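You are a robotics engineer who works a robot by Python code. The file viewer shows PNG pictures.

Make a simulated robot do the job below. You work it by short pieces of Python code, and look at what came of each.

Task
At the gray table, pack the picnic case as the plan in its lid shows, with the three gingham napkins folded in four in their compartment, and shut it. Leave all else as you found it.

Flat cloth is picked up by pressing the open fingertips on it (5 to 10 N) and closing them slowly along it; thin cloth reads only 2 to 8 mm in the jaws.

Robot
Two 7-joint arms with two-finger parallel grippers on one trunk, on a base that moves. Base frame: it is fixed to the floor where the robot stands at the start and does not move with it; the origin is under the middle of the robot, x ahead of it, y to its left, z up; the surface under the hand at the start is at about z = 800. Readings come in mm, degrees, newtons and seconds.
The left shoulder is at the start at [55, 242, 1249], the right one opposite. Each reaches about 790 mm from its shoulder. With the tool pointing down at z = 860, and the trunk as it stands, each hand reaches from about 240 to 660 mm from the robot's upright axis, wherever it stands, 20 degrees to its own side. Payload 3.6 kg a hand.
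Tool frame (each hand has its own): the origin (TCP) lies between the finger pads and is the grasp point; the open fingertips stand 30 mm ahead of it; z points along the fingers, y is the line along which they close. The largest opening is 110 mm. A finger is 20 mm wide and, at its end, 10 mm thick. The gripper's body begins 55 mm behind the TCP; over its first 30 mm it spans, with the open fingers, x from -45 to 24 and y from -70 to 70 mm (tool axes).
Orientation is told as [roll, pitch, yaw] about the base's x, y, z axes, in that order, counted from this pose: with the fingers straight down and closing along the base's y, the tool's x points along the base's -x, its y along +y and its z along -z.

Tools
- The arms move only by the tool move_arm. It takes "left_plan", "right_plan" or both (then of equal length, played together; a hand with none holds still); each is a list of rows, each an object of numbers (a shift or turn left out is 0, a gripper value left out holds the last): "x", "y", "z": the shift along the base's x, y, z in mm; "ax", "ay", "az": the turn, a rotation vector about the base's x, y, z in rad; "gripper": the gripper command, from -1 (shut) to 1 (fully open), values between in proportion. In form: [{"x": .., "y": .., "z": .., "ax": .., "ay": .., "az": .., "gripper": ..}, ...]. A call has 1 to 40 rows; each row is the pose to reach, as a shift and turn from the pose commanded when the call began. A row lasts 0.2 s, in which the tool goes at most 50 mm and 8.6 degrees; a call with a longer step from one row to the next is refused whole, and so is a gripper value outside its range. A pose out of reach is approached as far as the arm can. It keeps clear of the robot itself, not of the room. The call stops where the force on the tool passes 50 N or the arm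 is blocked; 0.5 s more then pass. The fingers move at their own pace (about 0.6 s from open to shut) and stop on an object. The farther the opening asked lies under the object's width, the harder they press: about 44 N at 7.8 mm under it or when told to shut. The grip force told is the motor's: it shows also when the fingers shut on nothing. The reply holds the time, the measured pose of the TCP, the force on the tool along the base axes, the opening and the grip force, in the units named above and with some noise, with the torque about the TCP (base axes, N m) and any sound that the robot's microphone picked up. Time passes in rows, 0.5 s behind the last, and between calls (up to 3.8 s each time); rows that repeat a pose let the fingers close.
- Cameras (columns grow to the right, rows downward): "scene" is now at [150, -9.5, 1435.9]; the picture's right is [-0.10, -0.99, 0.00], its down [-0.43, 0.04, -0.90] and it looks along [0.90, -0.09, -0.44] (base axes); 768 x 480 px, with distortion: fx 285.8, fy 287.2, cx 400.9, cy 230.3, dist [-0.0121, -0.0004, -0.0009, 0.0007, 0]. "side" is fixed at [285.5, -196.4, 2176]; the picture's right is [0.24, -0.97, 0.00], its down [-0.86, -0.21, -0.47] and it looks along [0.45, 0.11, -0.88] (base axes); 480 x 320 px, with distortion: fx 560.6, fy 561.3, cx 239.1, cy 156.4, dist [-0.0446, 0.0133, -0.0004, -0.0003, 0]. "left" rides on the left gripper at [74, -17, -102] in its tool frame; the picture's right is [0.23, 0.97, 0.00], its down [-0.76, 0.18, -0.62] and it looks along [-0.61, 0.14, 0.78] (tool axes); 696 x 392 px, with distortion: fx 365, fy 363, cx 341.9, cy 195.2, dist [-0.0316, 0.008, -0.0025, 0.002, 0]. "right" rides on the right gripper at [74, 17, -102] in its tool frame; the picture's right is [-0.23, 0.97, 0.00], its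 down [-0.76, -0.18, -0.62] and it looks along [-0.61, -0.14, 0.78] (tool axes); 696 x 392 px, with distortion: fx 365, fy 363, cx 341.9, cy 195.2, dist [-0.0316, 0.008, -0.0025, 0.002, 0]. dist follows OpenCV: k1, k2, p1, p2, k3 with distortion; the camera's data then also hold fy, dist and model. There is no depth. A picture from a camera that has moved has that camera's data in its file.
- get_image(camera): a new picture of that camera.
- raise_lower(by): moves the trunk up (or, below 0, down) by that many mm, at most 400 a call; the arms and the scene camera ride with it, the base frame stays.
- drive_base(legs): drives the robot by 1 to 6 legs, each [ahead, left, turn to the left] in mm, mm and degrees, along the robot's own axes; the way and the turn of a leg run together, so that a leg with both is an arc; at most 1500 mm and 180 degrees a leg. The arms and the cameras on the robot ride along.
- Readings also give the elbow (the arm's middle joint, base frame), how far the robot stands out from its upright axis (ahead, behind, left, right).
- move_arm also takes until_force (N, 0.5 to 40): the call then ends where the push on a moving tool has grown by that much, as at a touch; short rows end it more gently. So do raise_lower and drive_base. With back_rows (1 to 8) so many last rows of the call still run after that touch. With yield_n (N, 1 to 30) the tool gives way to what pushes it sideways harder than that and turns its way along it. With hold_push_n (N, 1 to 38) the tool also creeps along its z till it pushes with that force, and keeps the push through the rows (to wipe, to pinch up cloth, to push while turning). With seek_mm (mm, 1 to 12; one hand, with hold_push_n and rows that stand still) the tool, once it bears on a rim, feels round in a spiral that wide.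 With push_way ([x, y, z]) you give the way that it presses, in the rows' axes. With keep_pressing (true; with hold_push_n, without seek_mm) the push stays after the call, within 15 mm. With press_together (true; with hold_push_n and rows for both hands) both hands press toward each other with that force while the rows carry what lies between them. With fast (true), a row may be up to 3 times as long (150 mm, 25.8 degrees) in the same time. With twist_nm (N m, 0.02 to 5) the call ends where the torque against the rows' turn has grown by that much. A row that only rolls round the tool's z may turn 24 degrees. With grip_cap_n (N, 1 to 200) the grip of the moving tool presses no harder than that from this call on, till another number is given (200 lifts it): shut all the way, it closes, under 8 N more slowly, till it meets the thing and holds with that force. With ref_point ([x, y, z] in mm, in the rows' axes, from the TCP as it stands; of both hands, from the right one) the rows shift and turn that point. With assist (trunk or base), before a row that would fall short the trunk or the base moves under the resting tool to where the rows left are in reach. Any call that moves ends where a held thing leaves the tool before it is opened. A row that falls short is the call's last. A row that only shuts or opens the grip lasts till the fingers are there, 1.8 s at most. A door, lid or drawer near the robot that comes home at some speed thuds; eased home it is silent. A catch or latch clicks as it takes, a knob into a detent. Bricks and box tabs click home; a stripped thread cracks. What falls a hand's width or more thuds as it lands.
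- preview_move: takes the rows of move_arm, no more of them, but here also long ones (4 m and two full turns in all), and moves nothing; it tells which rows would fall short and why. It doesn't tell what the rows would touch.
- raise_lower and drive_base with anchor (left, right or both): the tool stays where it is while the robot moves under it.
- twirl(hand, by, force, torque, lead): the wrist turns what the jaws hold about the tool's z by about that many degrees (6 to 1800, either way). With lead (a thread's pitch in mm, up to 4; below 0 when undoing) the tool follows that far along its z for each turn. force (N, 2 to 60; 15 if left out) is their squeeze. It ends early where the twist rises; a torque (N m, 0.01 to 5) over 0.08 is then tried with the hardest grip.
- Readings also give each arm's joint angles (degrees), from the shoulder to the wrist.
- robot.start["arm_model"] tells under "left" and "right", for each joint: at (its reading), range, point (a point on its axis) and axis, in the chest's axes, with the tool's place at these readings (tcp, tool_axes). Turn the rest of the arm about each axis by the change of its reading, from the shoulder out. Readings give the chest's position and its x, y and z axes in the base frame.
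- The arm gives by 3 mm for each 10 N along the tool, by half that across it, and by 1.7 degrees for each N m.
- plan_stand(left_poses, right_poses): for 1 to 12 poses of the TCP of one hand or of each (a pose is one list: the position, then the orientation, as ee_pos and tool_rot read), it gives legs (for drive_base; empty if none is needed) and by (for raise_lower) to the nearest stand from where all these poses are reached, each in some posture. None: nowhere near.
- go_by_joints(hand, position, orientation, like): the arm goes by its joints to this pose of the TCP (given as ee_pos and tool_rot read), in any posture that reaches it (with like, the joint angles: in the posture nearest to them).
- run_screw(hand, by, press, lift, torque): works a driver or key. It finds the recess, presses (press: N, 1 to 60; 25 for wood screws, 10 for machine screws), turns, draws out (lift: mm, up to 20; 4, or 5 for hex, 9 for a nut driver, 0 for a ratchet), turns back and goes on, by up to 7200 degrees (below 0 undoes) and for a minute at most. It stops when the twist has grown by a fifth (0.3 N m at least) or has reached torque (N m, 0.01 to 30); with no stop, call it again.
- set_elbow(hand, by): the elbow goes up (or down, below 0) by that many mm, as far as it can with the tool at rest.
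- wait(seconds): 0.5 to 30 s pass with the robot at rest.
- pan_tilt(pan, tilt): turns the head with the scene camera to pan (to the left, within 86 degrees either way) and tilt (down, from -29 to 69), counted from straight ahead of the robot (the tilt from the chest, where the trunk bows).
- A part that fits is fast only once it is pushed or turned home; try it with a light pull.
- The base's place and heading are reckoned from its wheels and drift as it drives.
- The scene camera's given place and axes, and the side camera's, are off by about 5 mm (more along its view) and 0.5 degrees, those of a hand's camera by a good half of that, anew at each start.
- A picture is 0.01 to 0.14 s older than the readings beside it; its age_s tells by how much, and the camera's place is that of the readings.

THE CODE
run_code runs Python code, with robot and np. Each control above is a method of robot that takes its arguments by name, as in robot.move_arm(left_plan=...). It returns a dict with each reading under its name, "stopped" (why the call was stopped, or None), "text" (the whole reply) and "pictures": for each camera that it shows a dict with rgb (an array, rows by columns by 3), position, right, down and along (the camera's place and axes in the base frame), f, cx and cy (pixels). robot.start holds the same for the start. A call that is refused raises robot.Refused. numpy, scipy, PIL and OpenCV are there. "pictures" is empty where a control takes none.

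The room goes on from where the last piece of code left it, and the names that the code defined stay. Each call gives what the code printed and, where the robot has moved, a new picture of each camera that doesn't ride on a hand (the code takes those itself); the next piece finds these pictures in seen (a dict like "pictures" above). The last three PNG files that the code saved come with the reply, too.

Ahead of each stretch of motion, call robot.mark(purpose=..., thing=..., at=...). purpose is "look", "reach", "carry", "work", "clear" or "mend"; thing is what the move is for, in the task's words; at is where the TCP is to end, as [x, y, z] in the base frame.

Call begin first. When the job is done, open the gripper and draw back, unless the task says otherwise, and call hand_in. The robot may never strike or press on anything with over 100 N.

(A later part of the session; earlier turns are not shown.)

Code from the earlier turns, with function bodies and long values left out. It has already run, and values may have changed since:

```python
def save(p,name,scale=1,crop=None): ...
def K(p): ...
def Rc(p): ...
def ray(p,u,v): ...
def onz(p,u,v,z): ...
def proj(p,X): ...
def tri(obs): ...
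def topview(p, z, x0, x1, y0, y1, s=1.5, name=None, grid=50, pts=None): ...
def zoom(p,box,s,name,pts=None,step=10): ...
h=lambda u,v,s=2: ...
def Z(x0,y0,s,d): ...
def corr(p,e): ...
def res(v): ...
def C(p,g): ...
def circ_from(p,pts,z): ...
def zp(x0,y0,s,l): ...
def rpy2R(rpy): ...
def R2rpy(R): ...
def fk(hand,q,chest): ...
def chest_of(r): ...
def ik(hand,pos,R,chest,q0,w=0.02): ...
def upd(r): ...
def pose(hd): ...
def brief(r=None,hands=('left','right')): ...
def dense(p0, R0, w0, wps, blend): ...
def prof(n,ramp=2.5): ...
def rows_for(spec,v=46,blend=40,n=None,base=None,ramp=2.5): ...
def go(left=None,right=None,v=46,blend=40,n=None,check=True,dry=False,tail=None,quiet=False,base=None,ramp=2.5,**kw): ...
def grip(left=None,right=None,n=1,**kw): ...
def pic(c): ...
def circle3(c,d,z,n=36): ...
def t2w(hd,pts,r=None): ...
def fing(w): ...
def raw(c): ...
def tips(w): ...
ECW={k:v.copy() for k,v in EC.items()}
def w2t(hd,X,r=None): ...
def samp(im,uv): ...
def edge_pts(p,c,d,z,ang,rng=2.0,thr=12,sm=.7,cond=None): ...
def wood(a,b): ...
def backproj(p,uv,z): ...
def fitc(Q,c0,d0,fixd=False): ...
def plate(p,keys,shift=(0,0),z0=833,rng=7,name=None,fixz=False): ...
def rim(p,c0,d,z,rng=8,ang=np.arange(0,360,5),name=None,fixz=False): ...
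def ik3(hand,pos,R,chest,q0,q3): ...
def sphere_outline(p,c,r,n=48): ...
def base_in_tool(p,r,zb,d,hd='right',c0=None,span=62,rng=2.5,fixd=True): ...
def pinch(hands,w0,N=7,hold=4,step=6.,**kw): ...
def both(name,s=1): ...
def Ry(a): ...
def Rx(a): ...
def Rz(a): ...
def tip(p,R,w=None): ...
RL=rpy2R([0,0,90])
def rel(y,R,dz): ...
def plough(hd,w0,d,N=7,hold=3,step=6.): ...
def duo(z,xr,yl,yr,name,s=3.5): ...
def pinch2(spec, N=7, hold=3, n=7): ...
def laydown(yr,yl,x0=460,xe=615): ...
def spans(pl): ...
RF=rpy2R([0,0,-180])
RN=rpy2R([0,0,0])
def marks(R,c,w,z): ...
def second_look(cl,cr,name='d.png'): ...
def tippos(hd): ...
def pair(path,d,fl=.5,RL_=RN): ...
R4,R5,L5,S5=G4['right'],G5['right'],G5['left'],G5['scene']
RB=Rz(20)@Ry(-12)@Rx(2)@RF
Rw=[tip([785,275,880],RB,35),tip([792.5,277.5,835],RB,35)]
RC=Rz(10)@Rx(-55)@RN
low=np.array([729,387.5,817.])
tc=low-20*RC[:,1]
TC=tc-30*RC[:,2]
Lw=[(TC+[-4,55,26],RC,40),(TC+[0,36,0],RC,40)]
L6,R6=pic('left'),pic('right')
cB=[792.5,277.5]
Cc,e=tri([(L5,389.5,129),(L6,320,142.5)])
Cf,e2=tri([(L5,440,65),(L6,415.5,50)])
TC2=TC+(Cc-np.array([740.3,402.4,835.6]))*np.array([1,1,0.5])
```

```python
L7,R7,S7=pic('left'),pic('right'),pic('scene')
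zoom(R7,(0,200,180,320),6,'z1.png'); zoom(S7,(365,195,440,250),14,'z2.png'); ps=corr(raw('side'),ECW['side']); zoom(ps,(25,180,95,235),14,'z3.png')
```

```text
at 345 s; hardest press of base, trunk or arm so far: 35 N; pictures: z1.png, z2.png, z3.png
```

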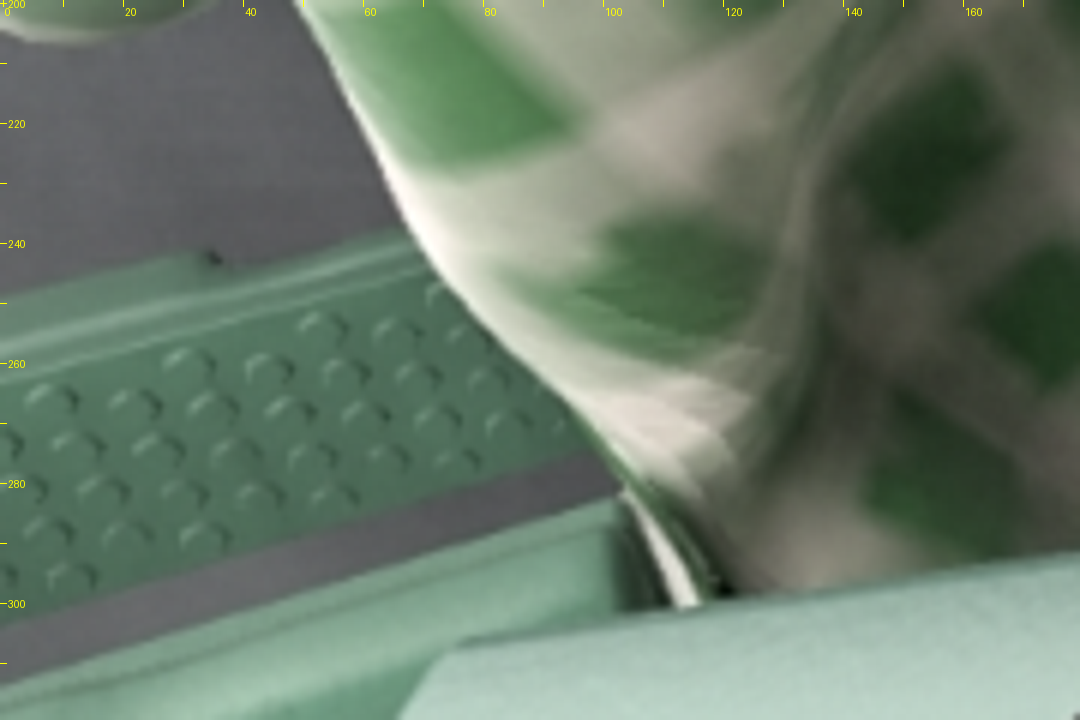

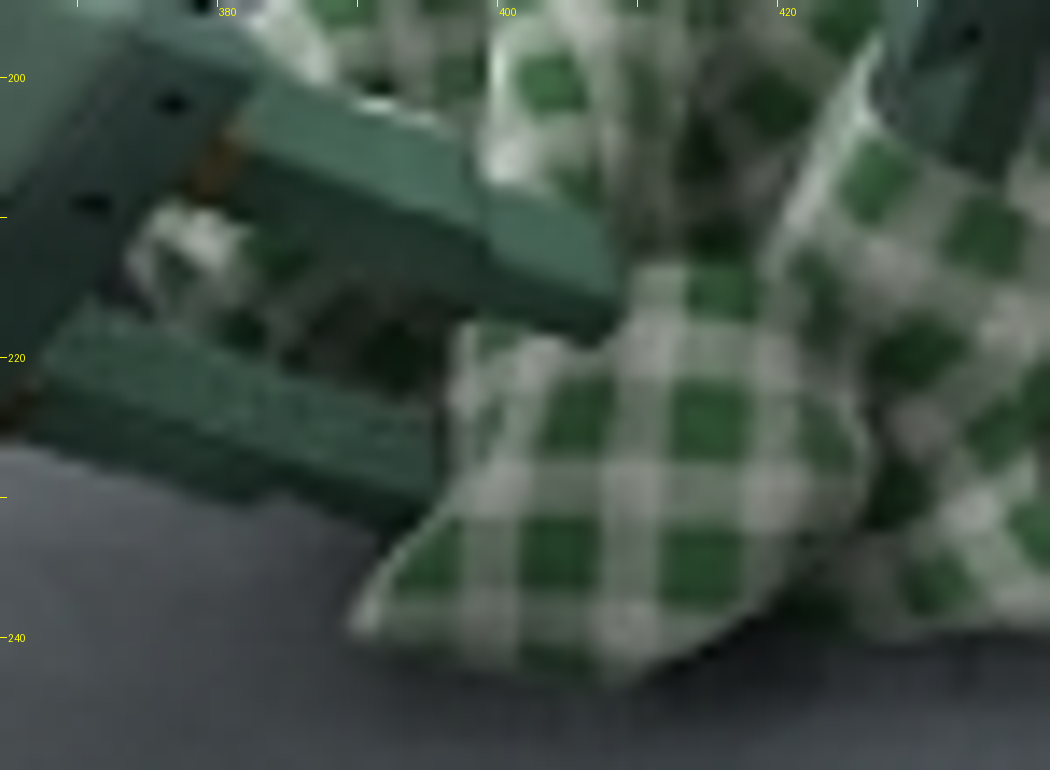

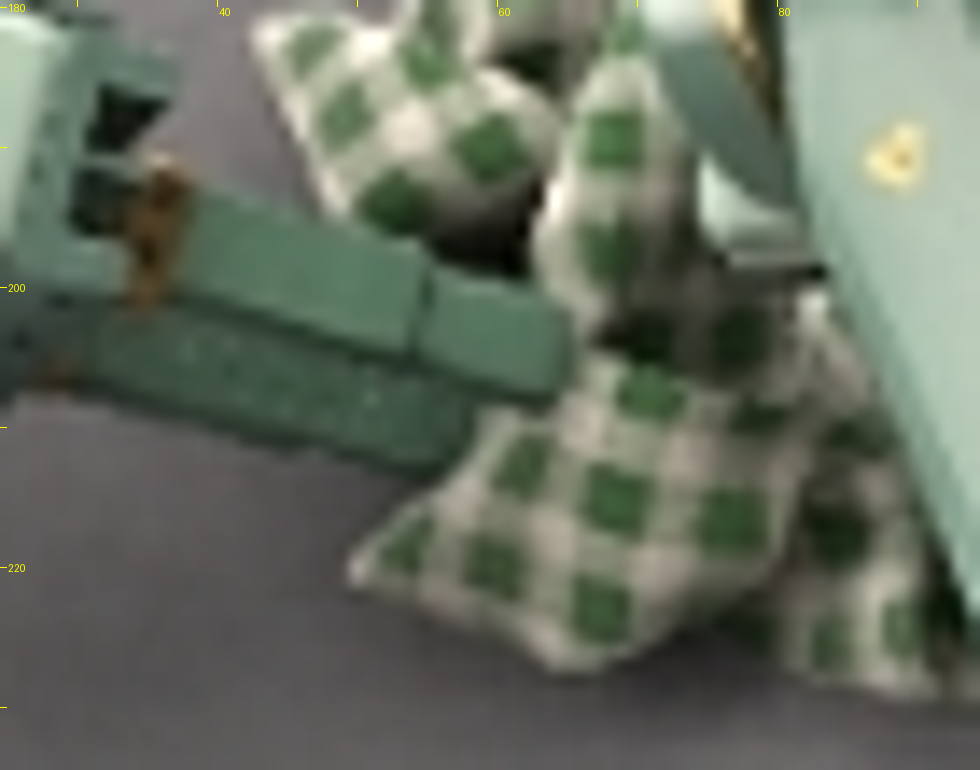

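```python
pL,RLc=pose('left')
def intool(P): return np.round(RLc.T@(P-pL),1)
for nm,obs in dict(C=[(L7,345,169),(S7,397.3,217.6)],sq1=[(L7,331,153),(S7,400,219)],sq2=[(L7,363,126),(S7,399,225.5)],fold=[(L7,461,101),(S7,389.5,239)],sq22=[(L7,325,93),(S7,405.5,224.5)]).items():
    P,e=tri(obs); print(nm,np.round(P,1),e,intool(P))
zoom(L7,(280,70,470,220),6,'z1.png',pts=[pL+RLc@np.array([a,19.1,30]) for a in (-10,10)])
```

```text
C [742.2 383.6 832.9] [1.3, 1.3] [-11.8   4.3  26.5]
sq1 [735.8 377.8 837.5] [2.9, 2.9] [-4.5 -2.1 27.6]
sq2 [722.7 379.5 828.9] [1.6, 1.6] [ 8.1  7.2 29.2]
fold [697.2 399.9 811.8] [0.8, 0.8] [29.7 35.3 18.8]
sq22 [716.3 365.4 840.4] [2.2, 2.2] [16.9 -9.5 33. ]
at 345 s; hardest press of base, trunk or arm so far: 35 N; pictures: z1.png
```

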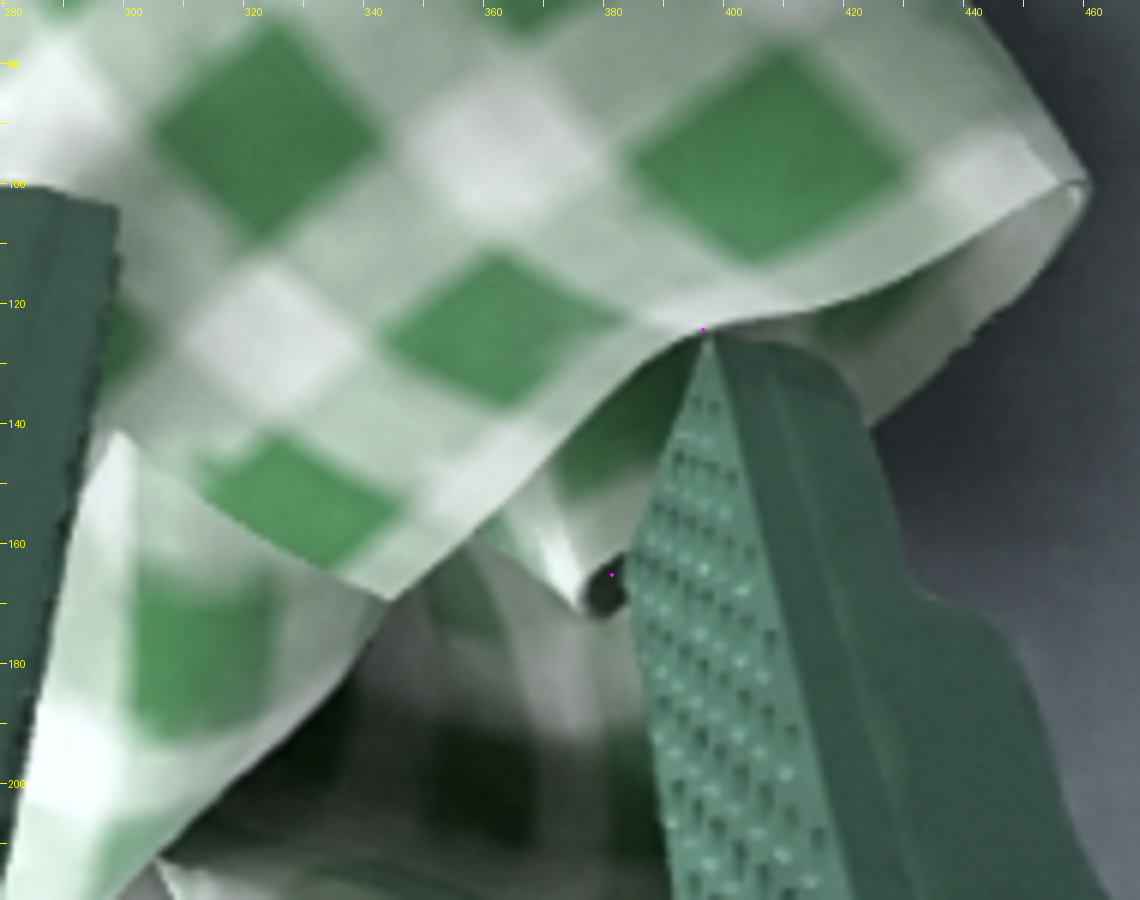

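```python
robot.mark(purpose='work',thing='green napkin',at=[784,290,831])
plough('right',35,(-0.342,0.94),N=7,hold=4,step=4.5)
both('b.png',1); save(pic('right'),'r.png',2)
```

```text
t 347.4 stopped=None base [132.4, 376.7, 0.5]
 R p[786.0, 290.3, 830.4] r[-2.1, 12.2, -159.9] F[0.8, -1.6, 7.4] T[-0.04, 0.05, 0.01] w1.9 gf39.3 q[89, 12, -95, 53, -119, 77, 1] el[524, 102, 1082]
  left_mean force: [-0.23, -0.33, 0.59]
  right_mean force: [0.81, -1.8, 7.24]
  right joints allow a turn about the tool's z of: [180.0, -170.0]
  hardest press of base, trunk or arm so far: 35 N
at 347 s; hardest press of base, trunk or arm so far: 35 N; pictures: scene, side, b.png, r.png
```

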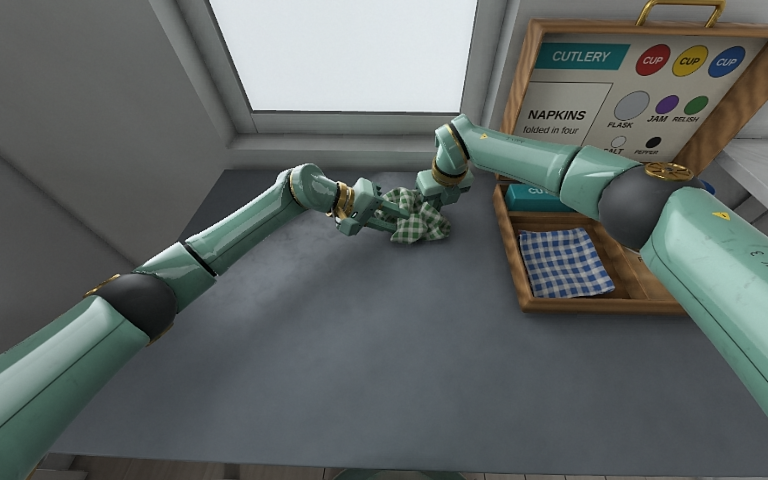

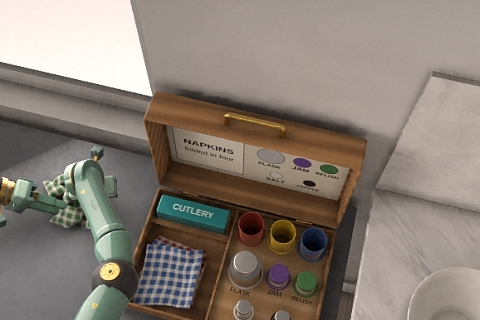

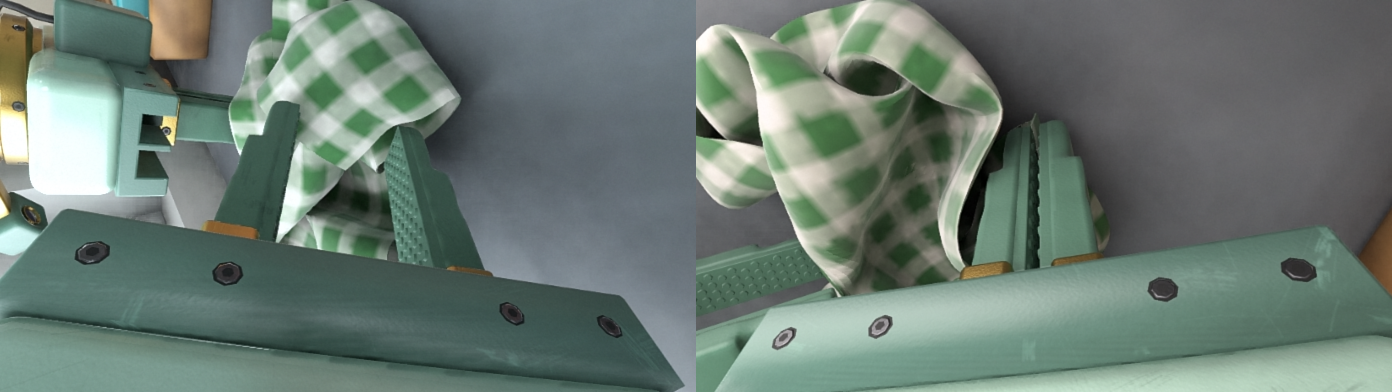

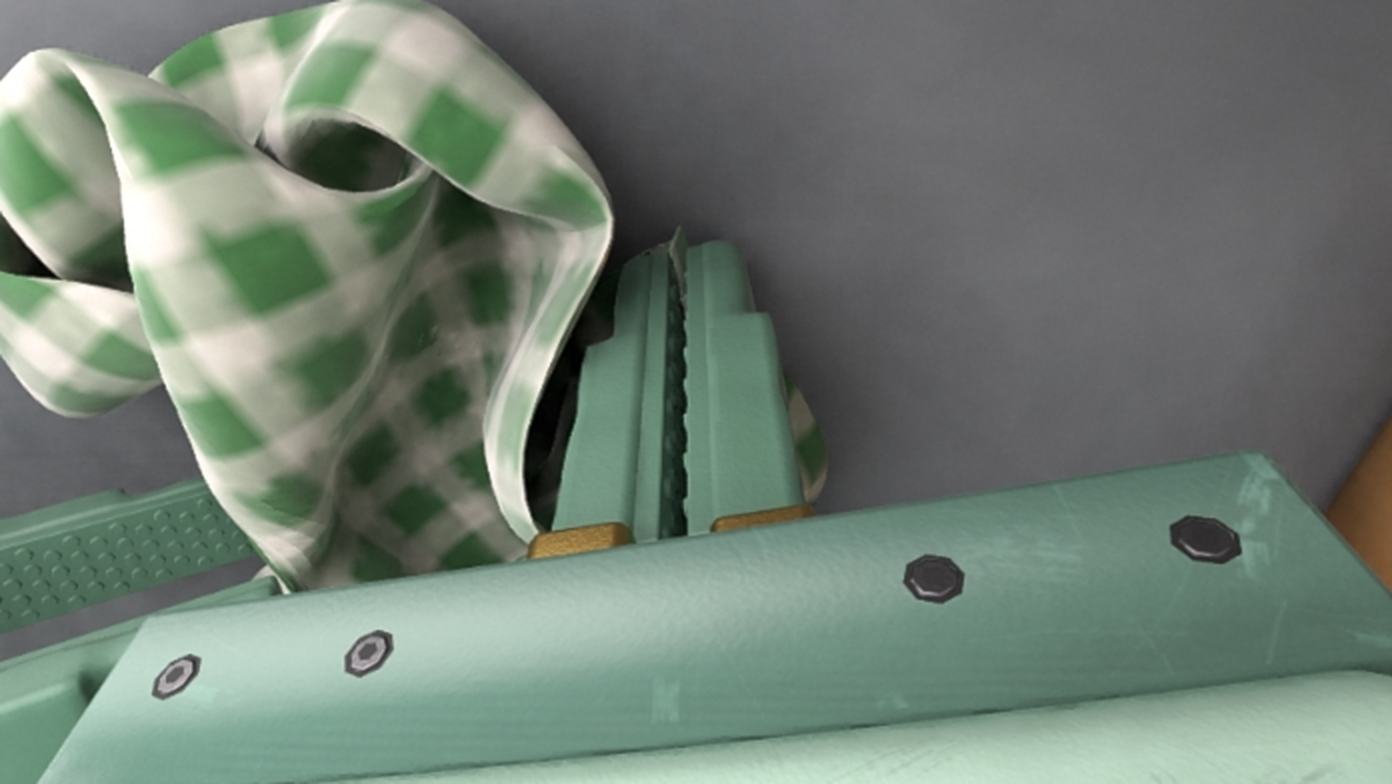

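```python
robot.mark(purpose='mend',thing='green napkin',at=[733,423,849])
pR,RRc=pose('right')
go(left=[(TC2+[1,16,0],RC,40),(TC2+[6,23,-2],RC,40)],right=[(pR+[0,0,4],RRc,None)],v=12,blend=6)
L8,S8,R8=pic('left'),pic('scene'),pic('right')
zoom(L8,(250,30,470,220),5,'z1.png'); zoom(S8,(365,195,440,250),12,'z2.png'); zoom(R8,(0,200,220,330),5,'z3.png')
```

```text
t 349.1 stopped=None base [132.4, 376.7, 0.5]
 L p[733.9, 423.2, 848.5] r[-55.0, 0.3, 10.2] F[-0.6, 0.0, 1.0] T[0.11, -0.01, 0.05] w38.2 gf0.1 q[61, 23, -55, 70, -102, 65, -167] el[456, 722, 972]
 R p[785.8, 291.1, 831.4] r[-2.1, 12.0, -159.9] F[0.4, 0.0, 0.3] T[-0.01, 0.07, 0.01] w1.9 gf39.1 q[89, 12, -95, 53, -119, 77, 1] el[524, 102, 1083]
  left joints allow a turn about the tool's z of: [0.0, -360.0]
  right joints allow a turn about the tool's z of: [180.0, -170.0]
  hardest press of base, trunk or arm so far: 35 N
at 349 s; hardest press of base, trunk or arm so far: 35 N; pictures: scene, side, z1.png, z2.png, z3.png
```

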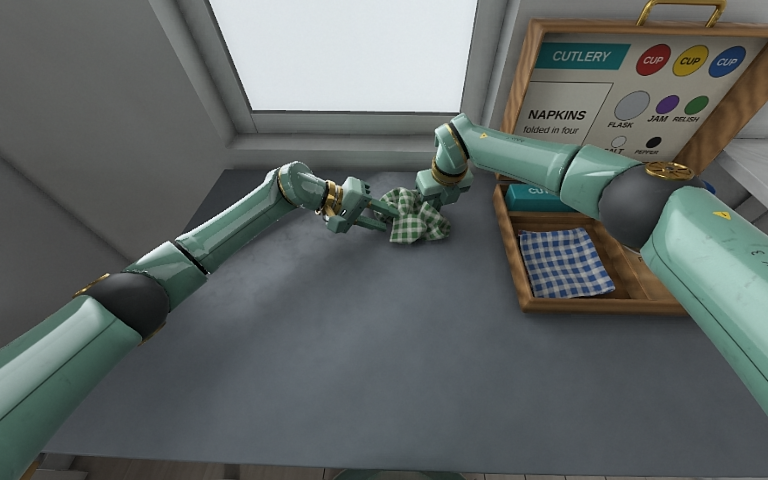

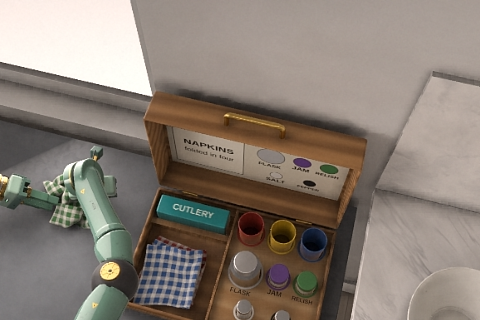

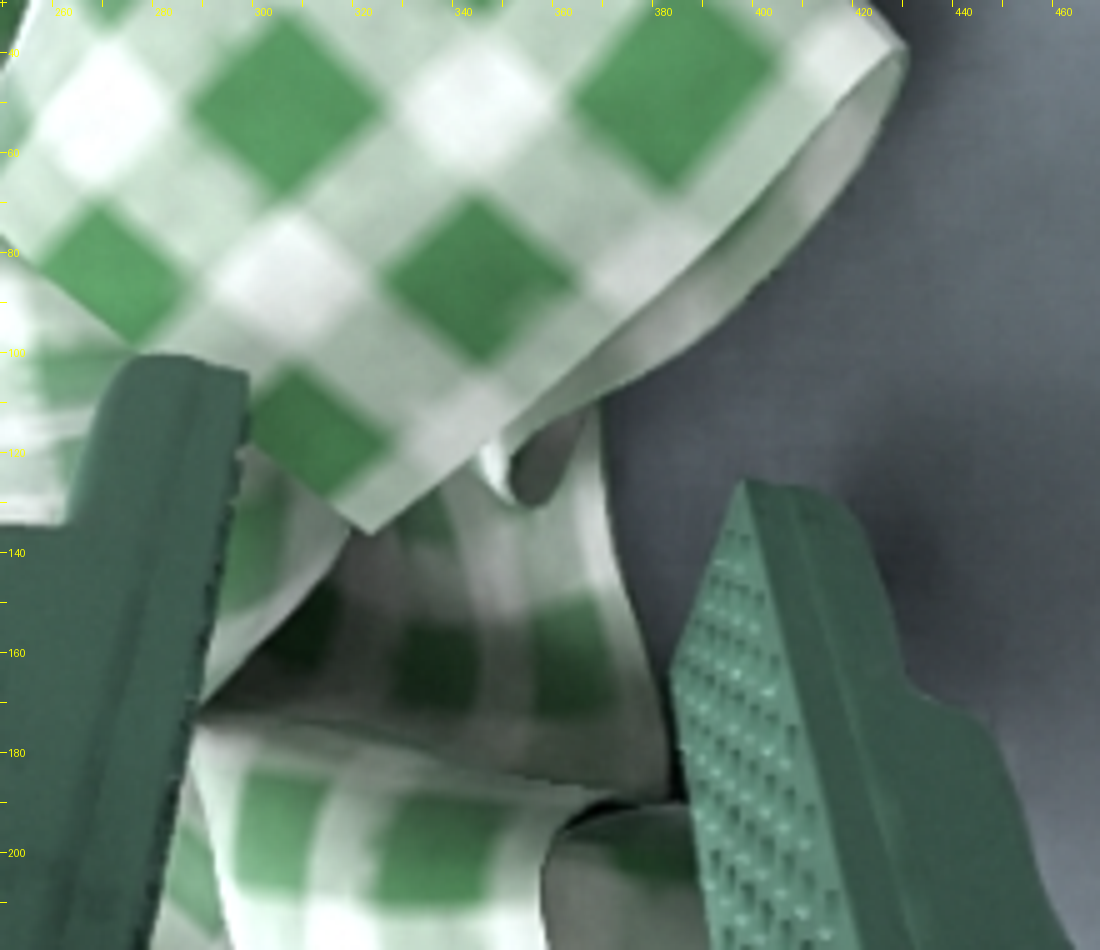

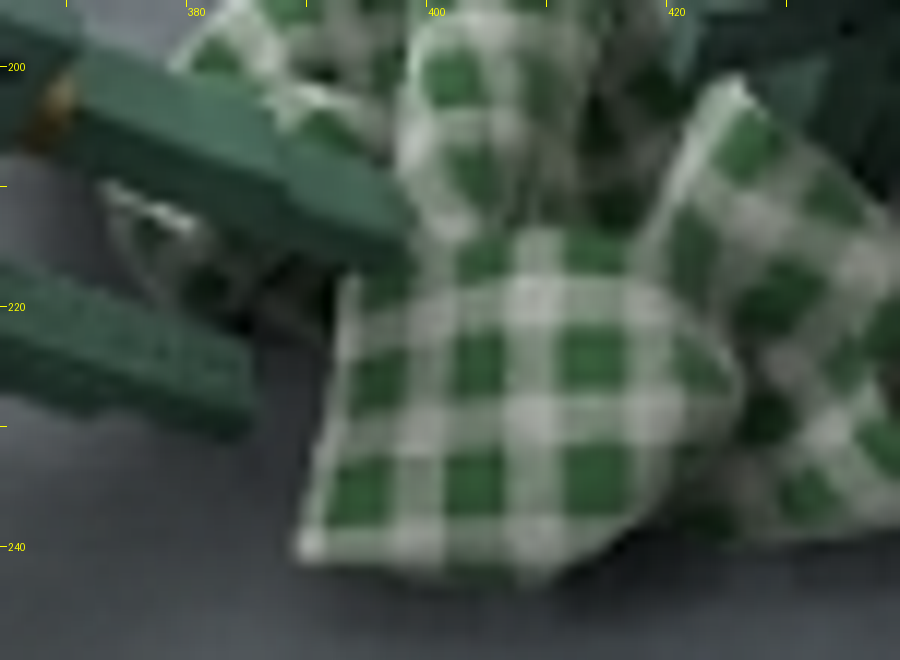

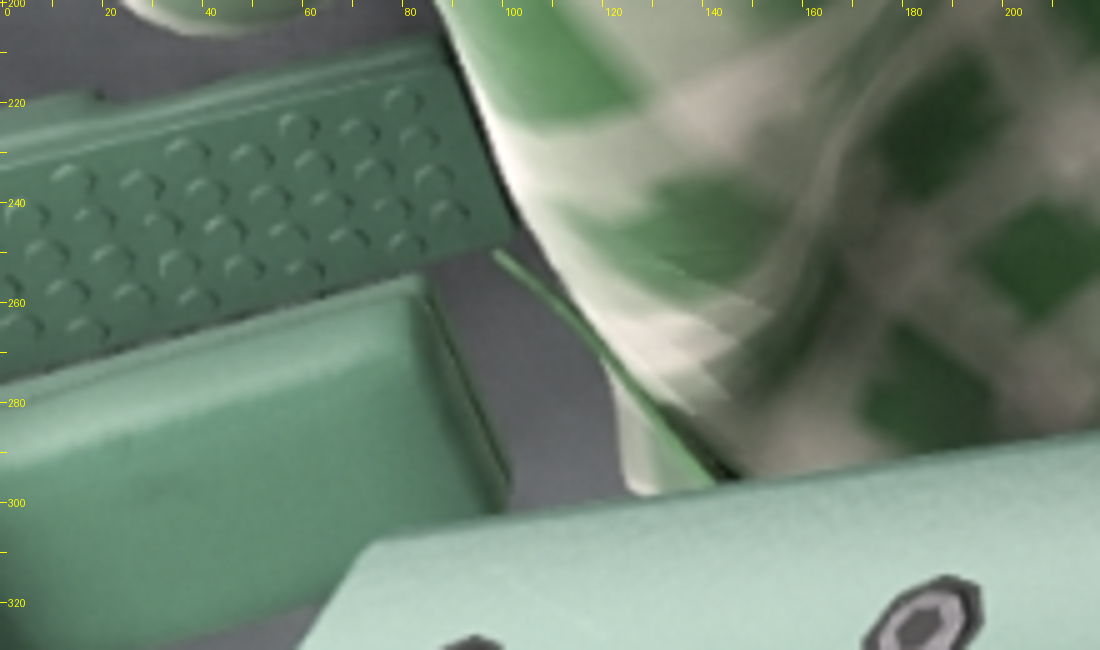

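```python
print('C',tri([(L8,324,136),(S8,393.3,217.3)]),tri([(L8,324,136),(R8,99,250)]))
print('fold',tri([(L8,430,40),(S8,389.5,241)]))
def ony(p_,u,v,y):
    a=onz(p_,u,v,800.);c=np.array(p_['position']);t=(y-c[1])/(a[1]-c[1]);return np.round(c+t*(a-c),1)
for uv in ((415,70),(390,97),(365,111),(352,120),(355,131)):
    print(uv,[ony(L8,*uv,y) for y in (400,392,384)])
for uv in ((400,72),(370,101),(345,120)):
    print('flap',uv,[ony(L8,*uv,y) for y in (400,396)])
print('loop',tri([(L8,355,131),(L6,343,131)]))
```

```text
C (array([742.3, 392.5, 834.3]), [1.6, 1.6]) (array([744.7, 387.1, 832.2]), [3.1, 3.1])
fold (array([694.6, 399.6, 809.5]), [1.7, 1.7])
(415, 70) [array([707.5, 400. , 811.2]), array([713.1, 392. , 800.4]), array([718.7, 384. , 789.6])]
(390, 97) [array([719.4, 400. , 817.3]), array([726.2, 392. , 807. ]), array([733. , 384. , 796.8])]
(365, 111) [array([725.3, 400. , 827.1]), array([732.7, 392. , 817.9]), array([740. , 384. , 808.6])]
(352, 120) [array([729.2, 400. , 831.8]), array([736.9, 392. , 823. ]), array([744.7, 384. , 814.2])]
(355, 131) [array([735.4, 400. , 827.4]), array([743.8, 392. , 818.2]), array([752.1, 384. , 809. ])]
flap (400, 72) [array([708.2, 400. , 818.7]), array([711. , 396. , 813.7])]
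flap (370, 101) [array([720.6, 400. , 827. ]), array([724. , 396. , 822.3])]
flap (345, 120) [array([728.8, 400. , 835.3]), array([732.6, 396. , 831.1])]
loop (array([780.1, 358.4, 779.3]), [1.0, 1.0])
at 349 s; hardest press of base, trunk or arm so far: 35 N; pictures: none, as the robot has not moved
```

```python
RH=Rx(-85)@RL
pL,RLc=pose('left'); pR,RRc=pose('right')
Lw=[(pL+[-6,45,22],RLc,44),([660,520,915],Rz(35)@Rx(-62)@Ry(0)@RN,56),([590,480,930],RH,64)]
Rw=[(pR+[-8,0,70],RRc,None),([720,292,1060],Rz(-30)@Ry(-6)@RF,None),([590,300,1215],rpy2R([0,0,90]),None)]
from scipy.spatial.transform import Rotation as Ro
mid=Ro.from_matrix(RLc); dR=(Ro.from_matrix(RH)*mid.inv()).as_rotvec(); print(np.degrees(np.linalg.norm(dR)))
Lw[1]=([660,520,915],(Ro.from_rotvec(dR*.45)*mid).as_matrix(),56)
go(left=Lw,right=Rw,v=42,blend=40,dry=True)
```

```text
90.57009487357665
19 rows: every row is in reach
at 349 s; hardest press of base, trunk or arm so far: 35 N; pictures: scene, side
```

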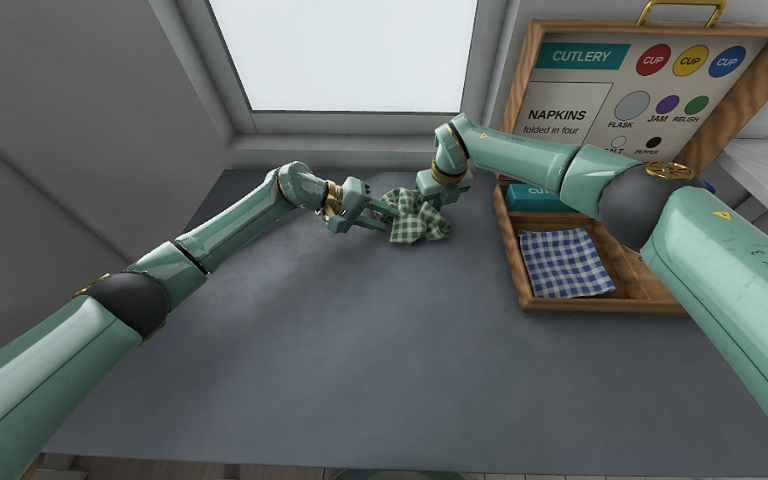

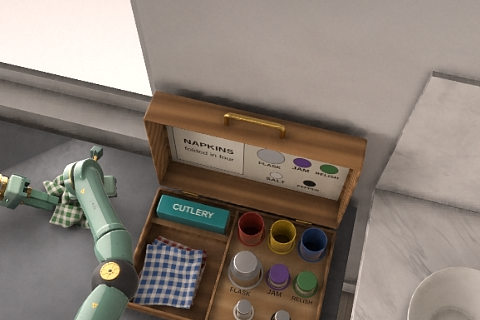

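```python
robot.mark(purpose='work',thing='green napkin',at=[590,300,1215])
go(left=Lw,right=Rw,v=42,blend=40)
S9,L9=pic('scene'),pic('left'); zoom(S9,(330,60,600,330),4,'z1.png'); save(L9,'l.png',2); ps=corr(raw('side'),ECW['side']); zoom(ps,(0,170,150,320),6,'sd.png')
```

```text
t 353.4 stopped=None base [132.4, 376.7, 0.5]
 L p[590.9, 481.1, 930.4] r[-4.5, 84.9, 85.2] F[-0.7, -0.2, 0.5] T[0.07, 0.03, 0.07] w63.2 gf0.0 q[36, 42, -37, 101, -70, 66, -98] el[341, 816, 937]
 R p[590.2, 301.1, 1214.8] r[0.0, 0.2, 90.1] F[0.4, 0.0, 0.1] T[-0.01, 0.05, 0.03] w1.9 gf39.2 q[130, 20, -83, 85, -116, 140, 108] el[480, 55, 1301]
  left joints allow a turn about the tool's z of: [70.0, -340.0]
  right joints allow a turn about the tool's z of: [80.0, -280.0]
  hardest press of base, trunk or arm so far: 35 N
at 356 s; hardest press of base, trunk or arm so far: 35 N; pictures: scene, side, z1.png, l.png, sd.png
```

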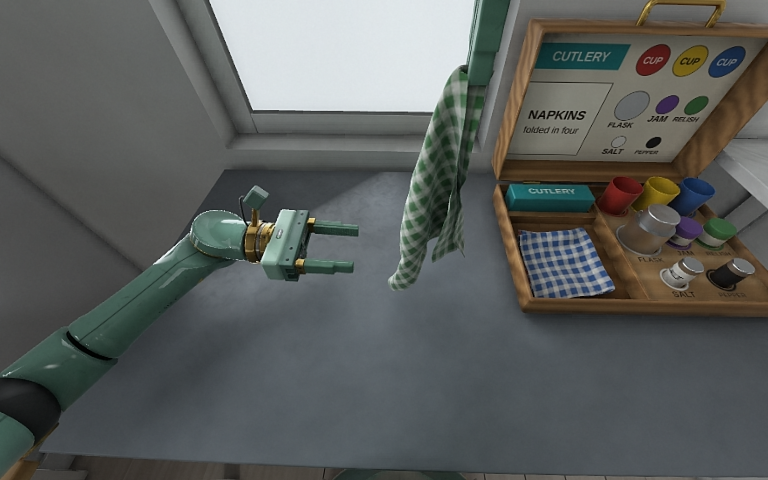

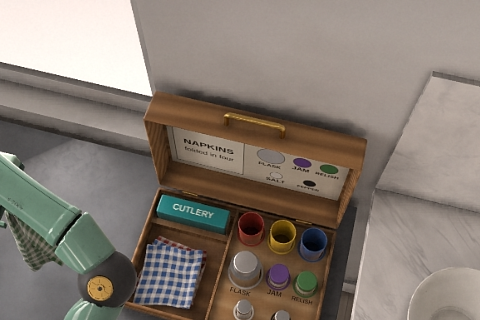

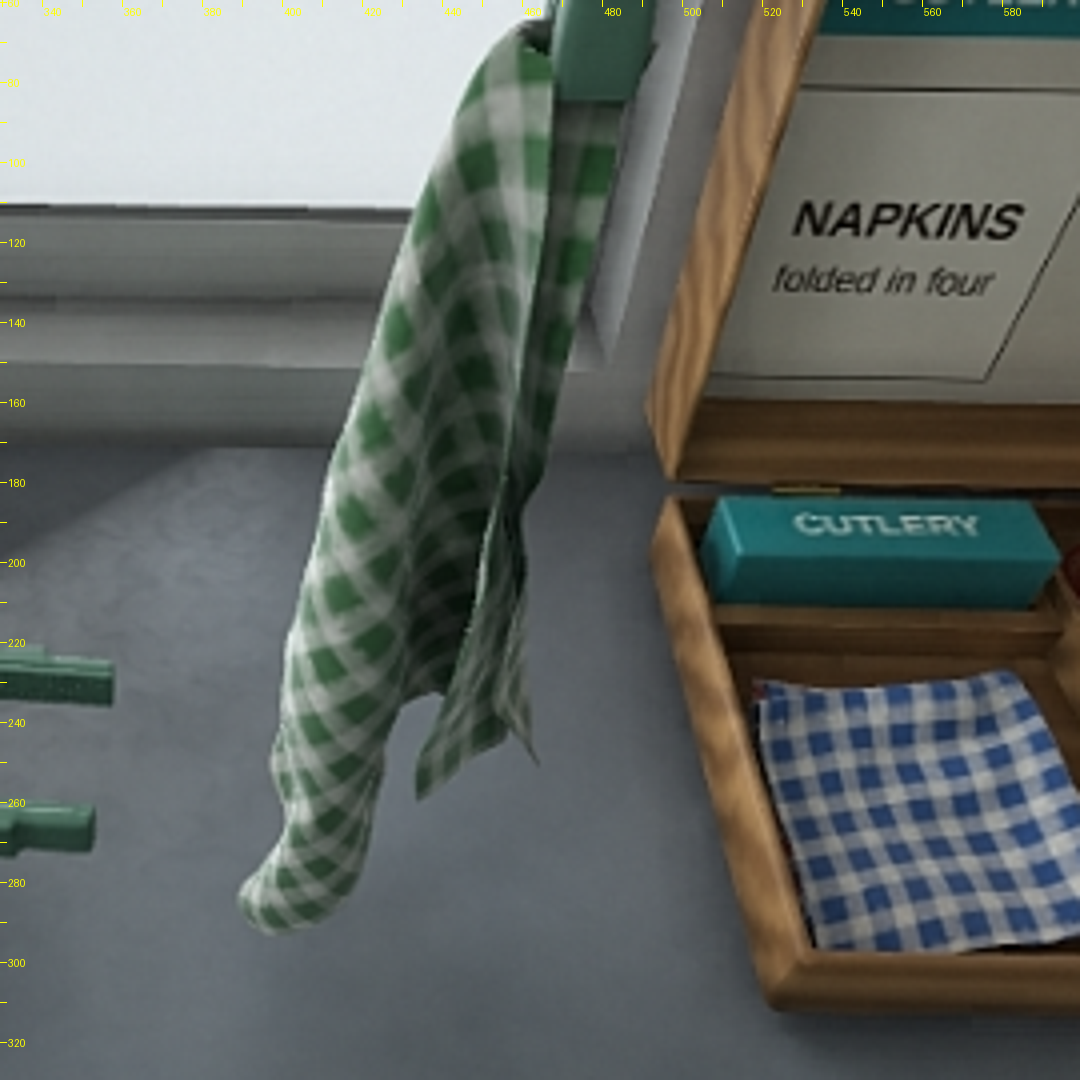

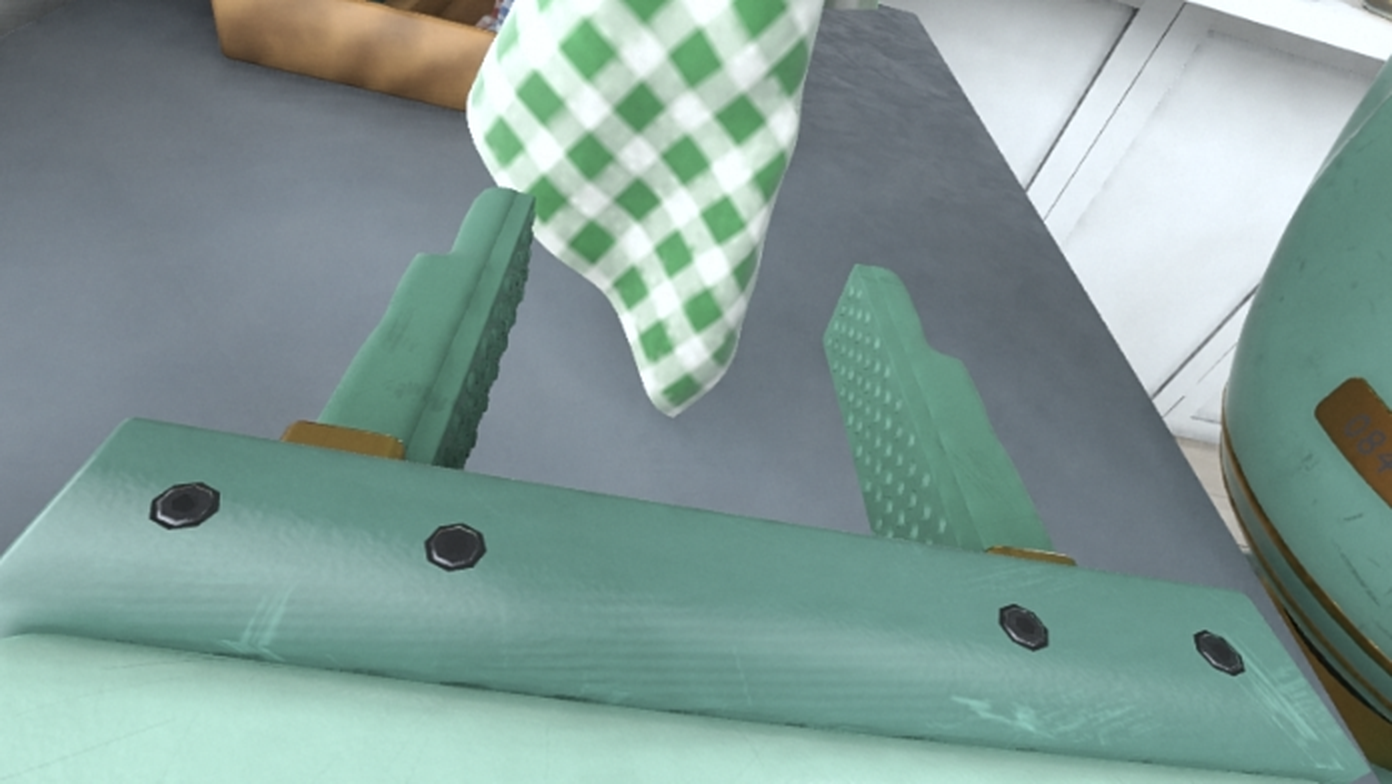

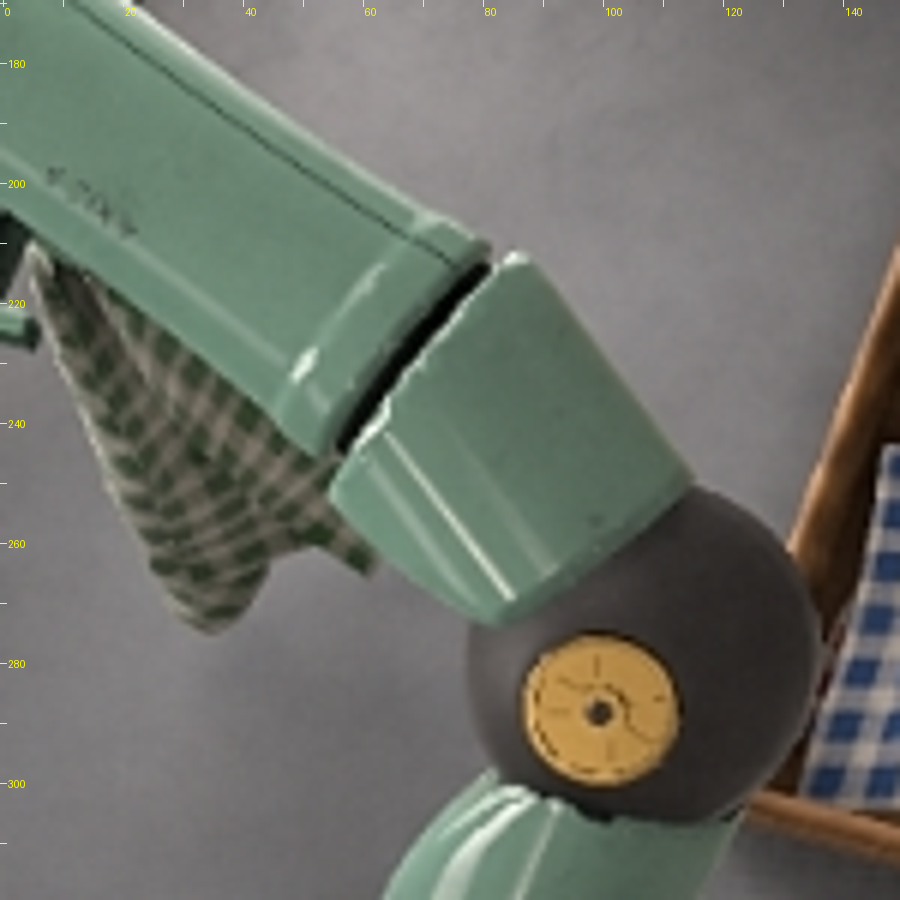

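```python
acc=[pic('scene') for i in range(5)]; S9=dict(acc[0]); S9['rgb']=np.mean([a['rgb'] for a in acc],0).astype(np.uint8)
g=(255*(S9['rgb']/255.)**.7).astype(np.uint8); Sg=dict(S9); Sg['rgb']=g
zoom(Sg,(385,150,495,300),7,'z1.png'); R9=pic('right'); save(R9,'r.png',2); zoom(L9,(370,0,470,40),10,'z2.png')
```

```text
at 357 s; hardest press of base, trunk or arm so far: 35 N; pictures: z1.png, r.png, z2.png
```

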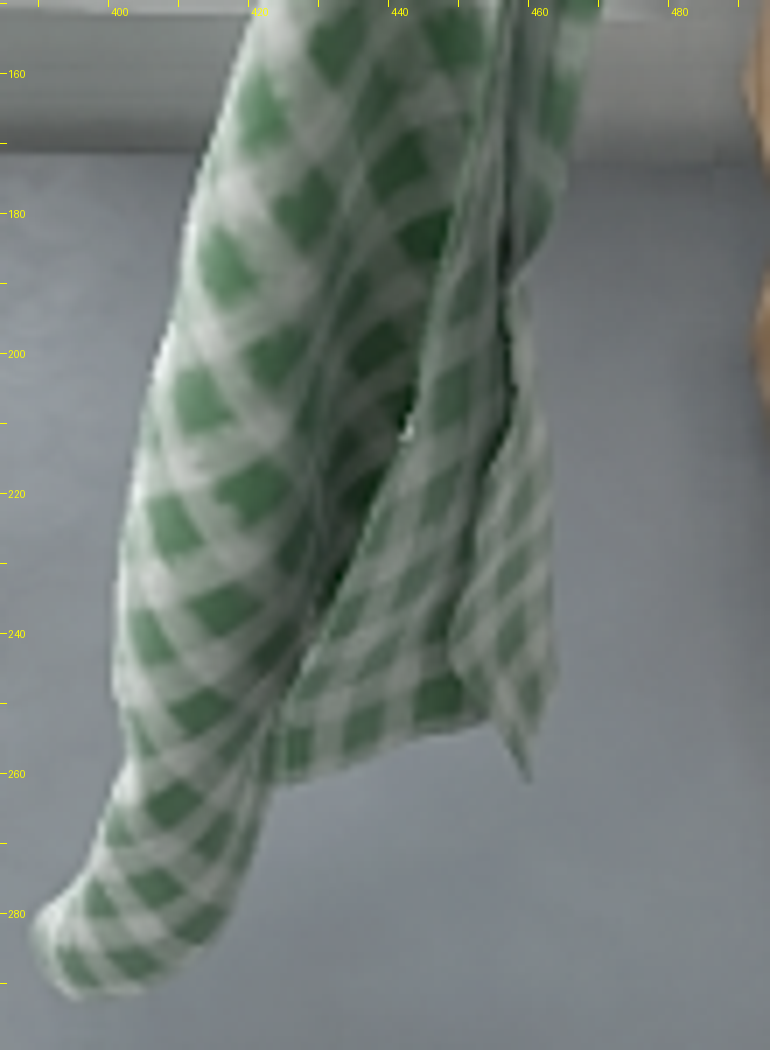

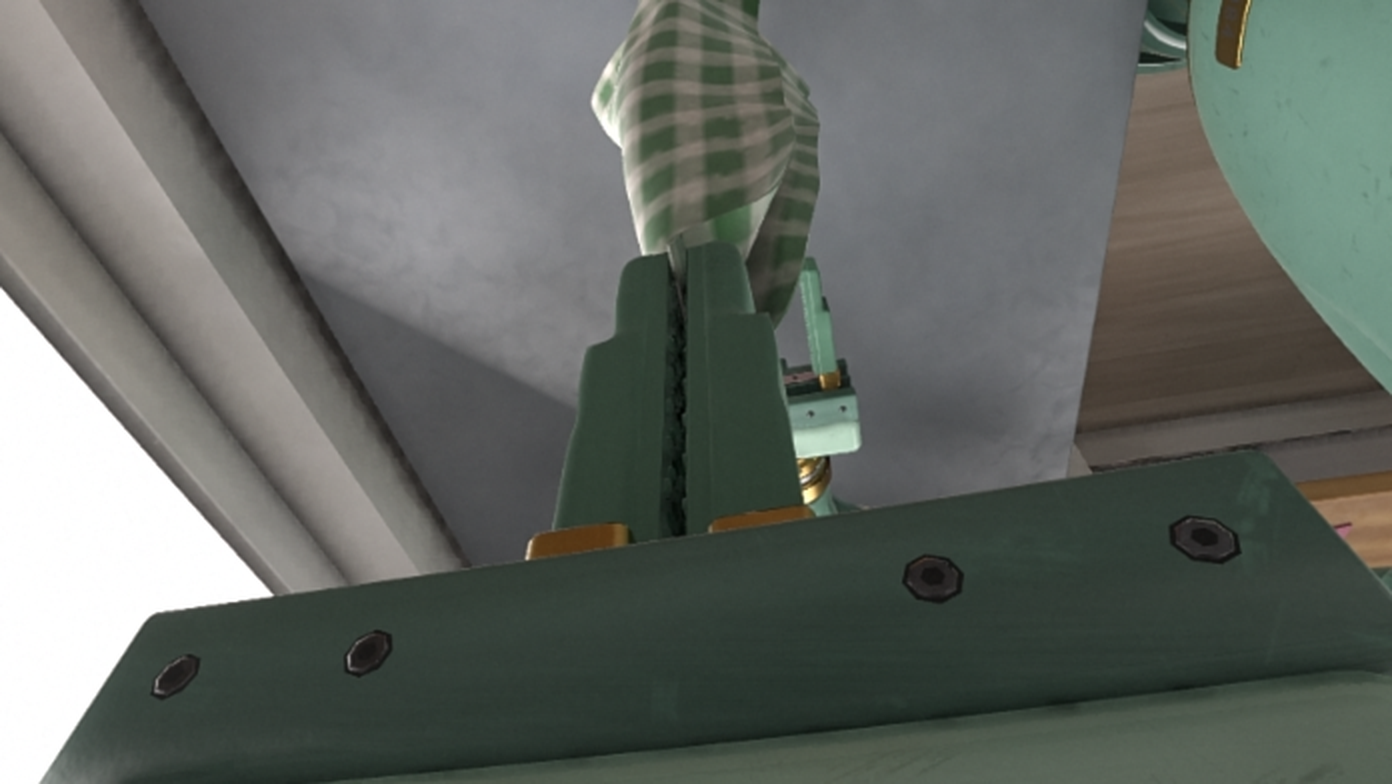

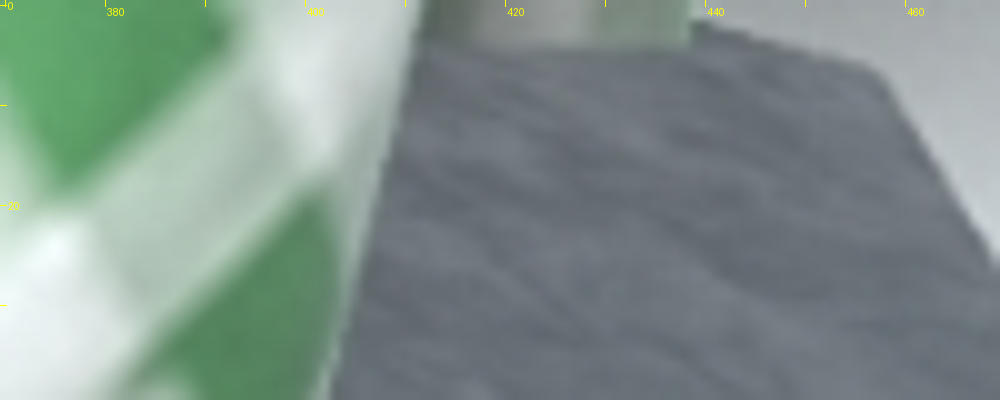

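```python
def avg(c,n=4,gam=.7):
    acc=[pic(c) if c!='side' else corr(raw('side'),ECW['side']) for i in range(n)]; q=dict(acc[0]); m=np.mean([a['rgb'] for a in acc],0); q['rgb']=(255*(m/255.)**gam).astype(np.uint8); return q
S9=avg('scene'); zoom(S9,(385,150,495,300),7,'z1.png'); L9=pic('left'); save(L9,'l.png',1.5); P9=avg('side'); zoom(P9,(0,200,90,290),10,'sd.png')
```

```text
at 357 s; hardest press of base, trunk or arm so far: 35 N; pictures: z1.png, l.png, sd.png
```

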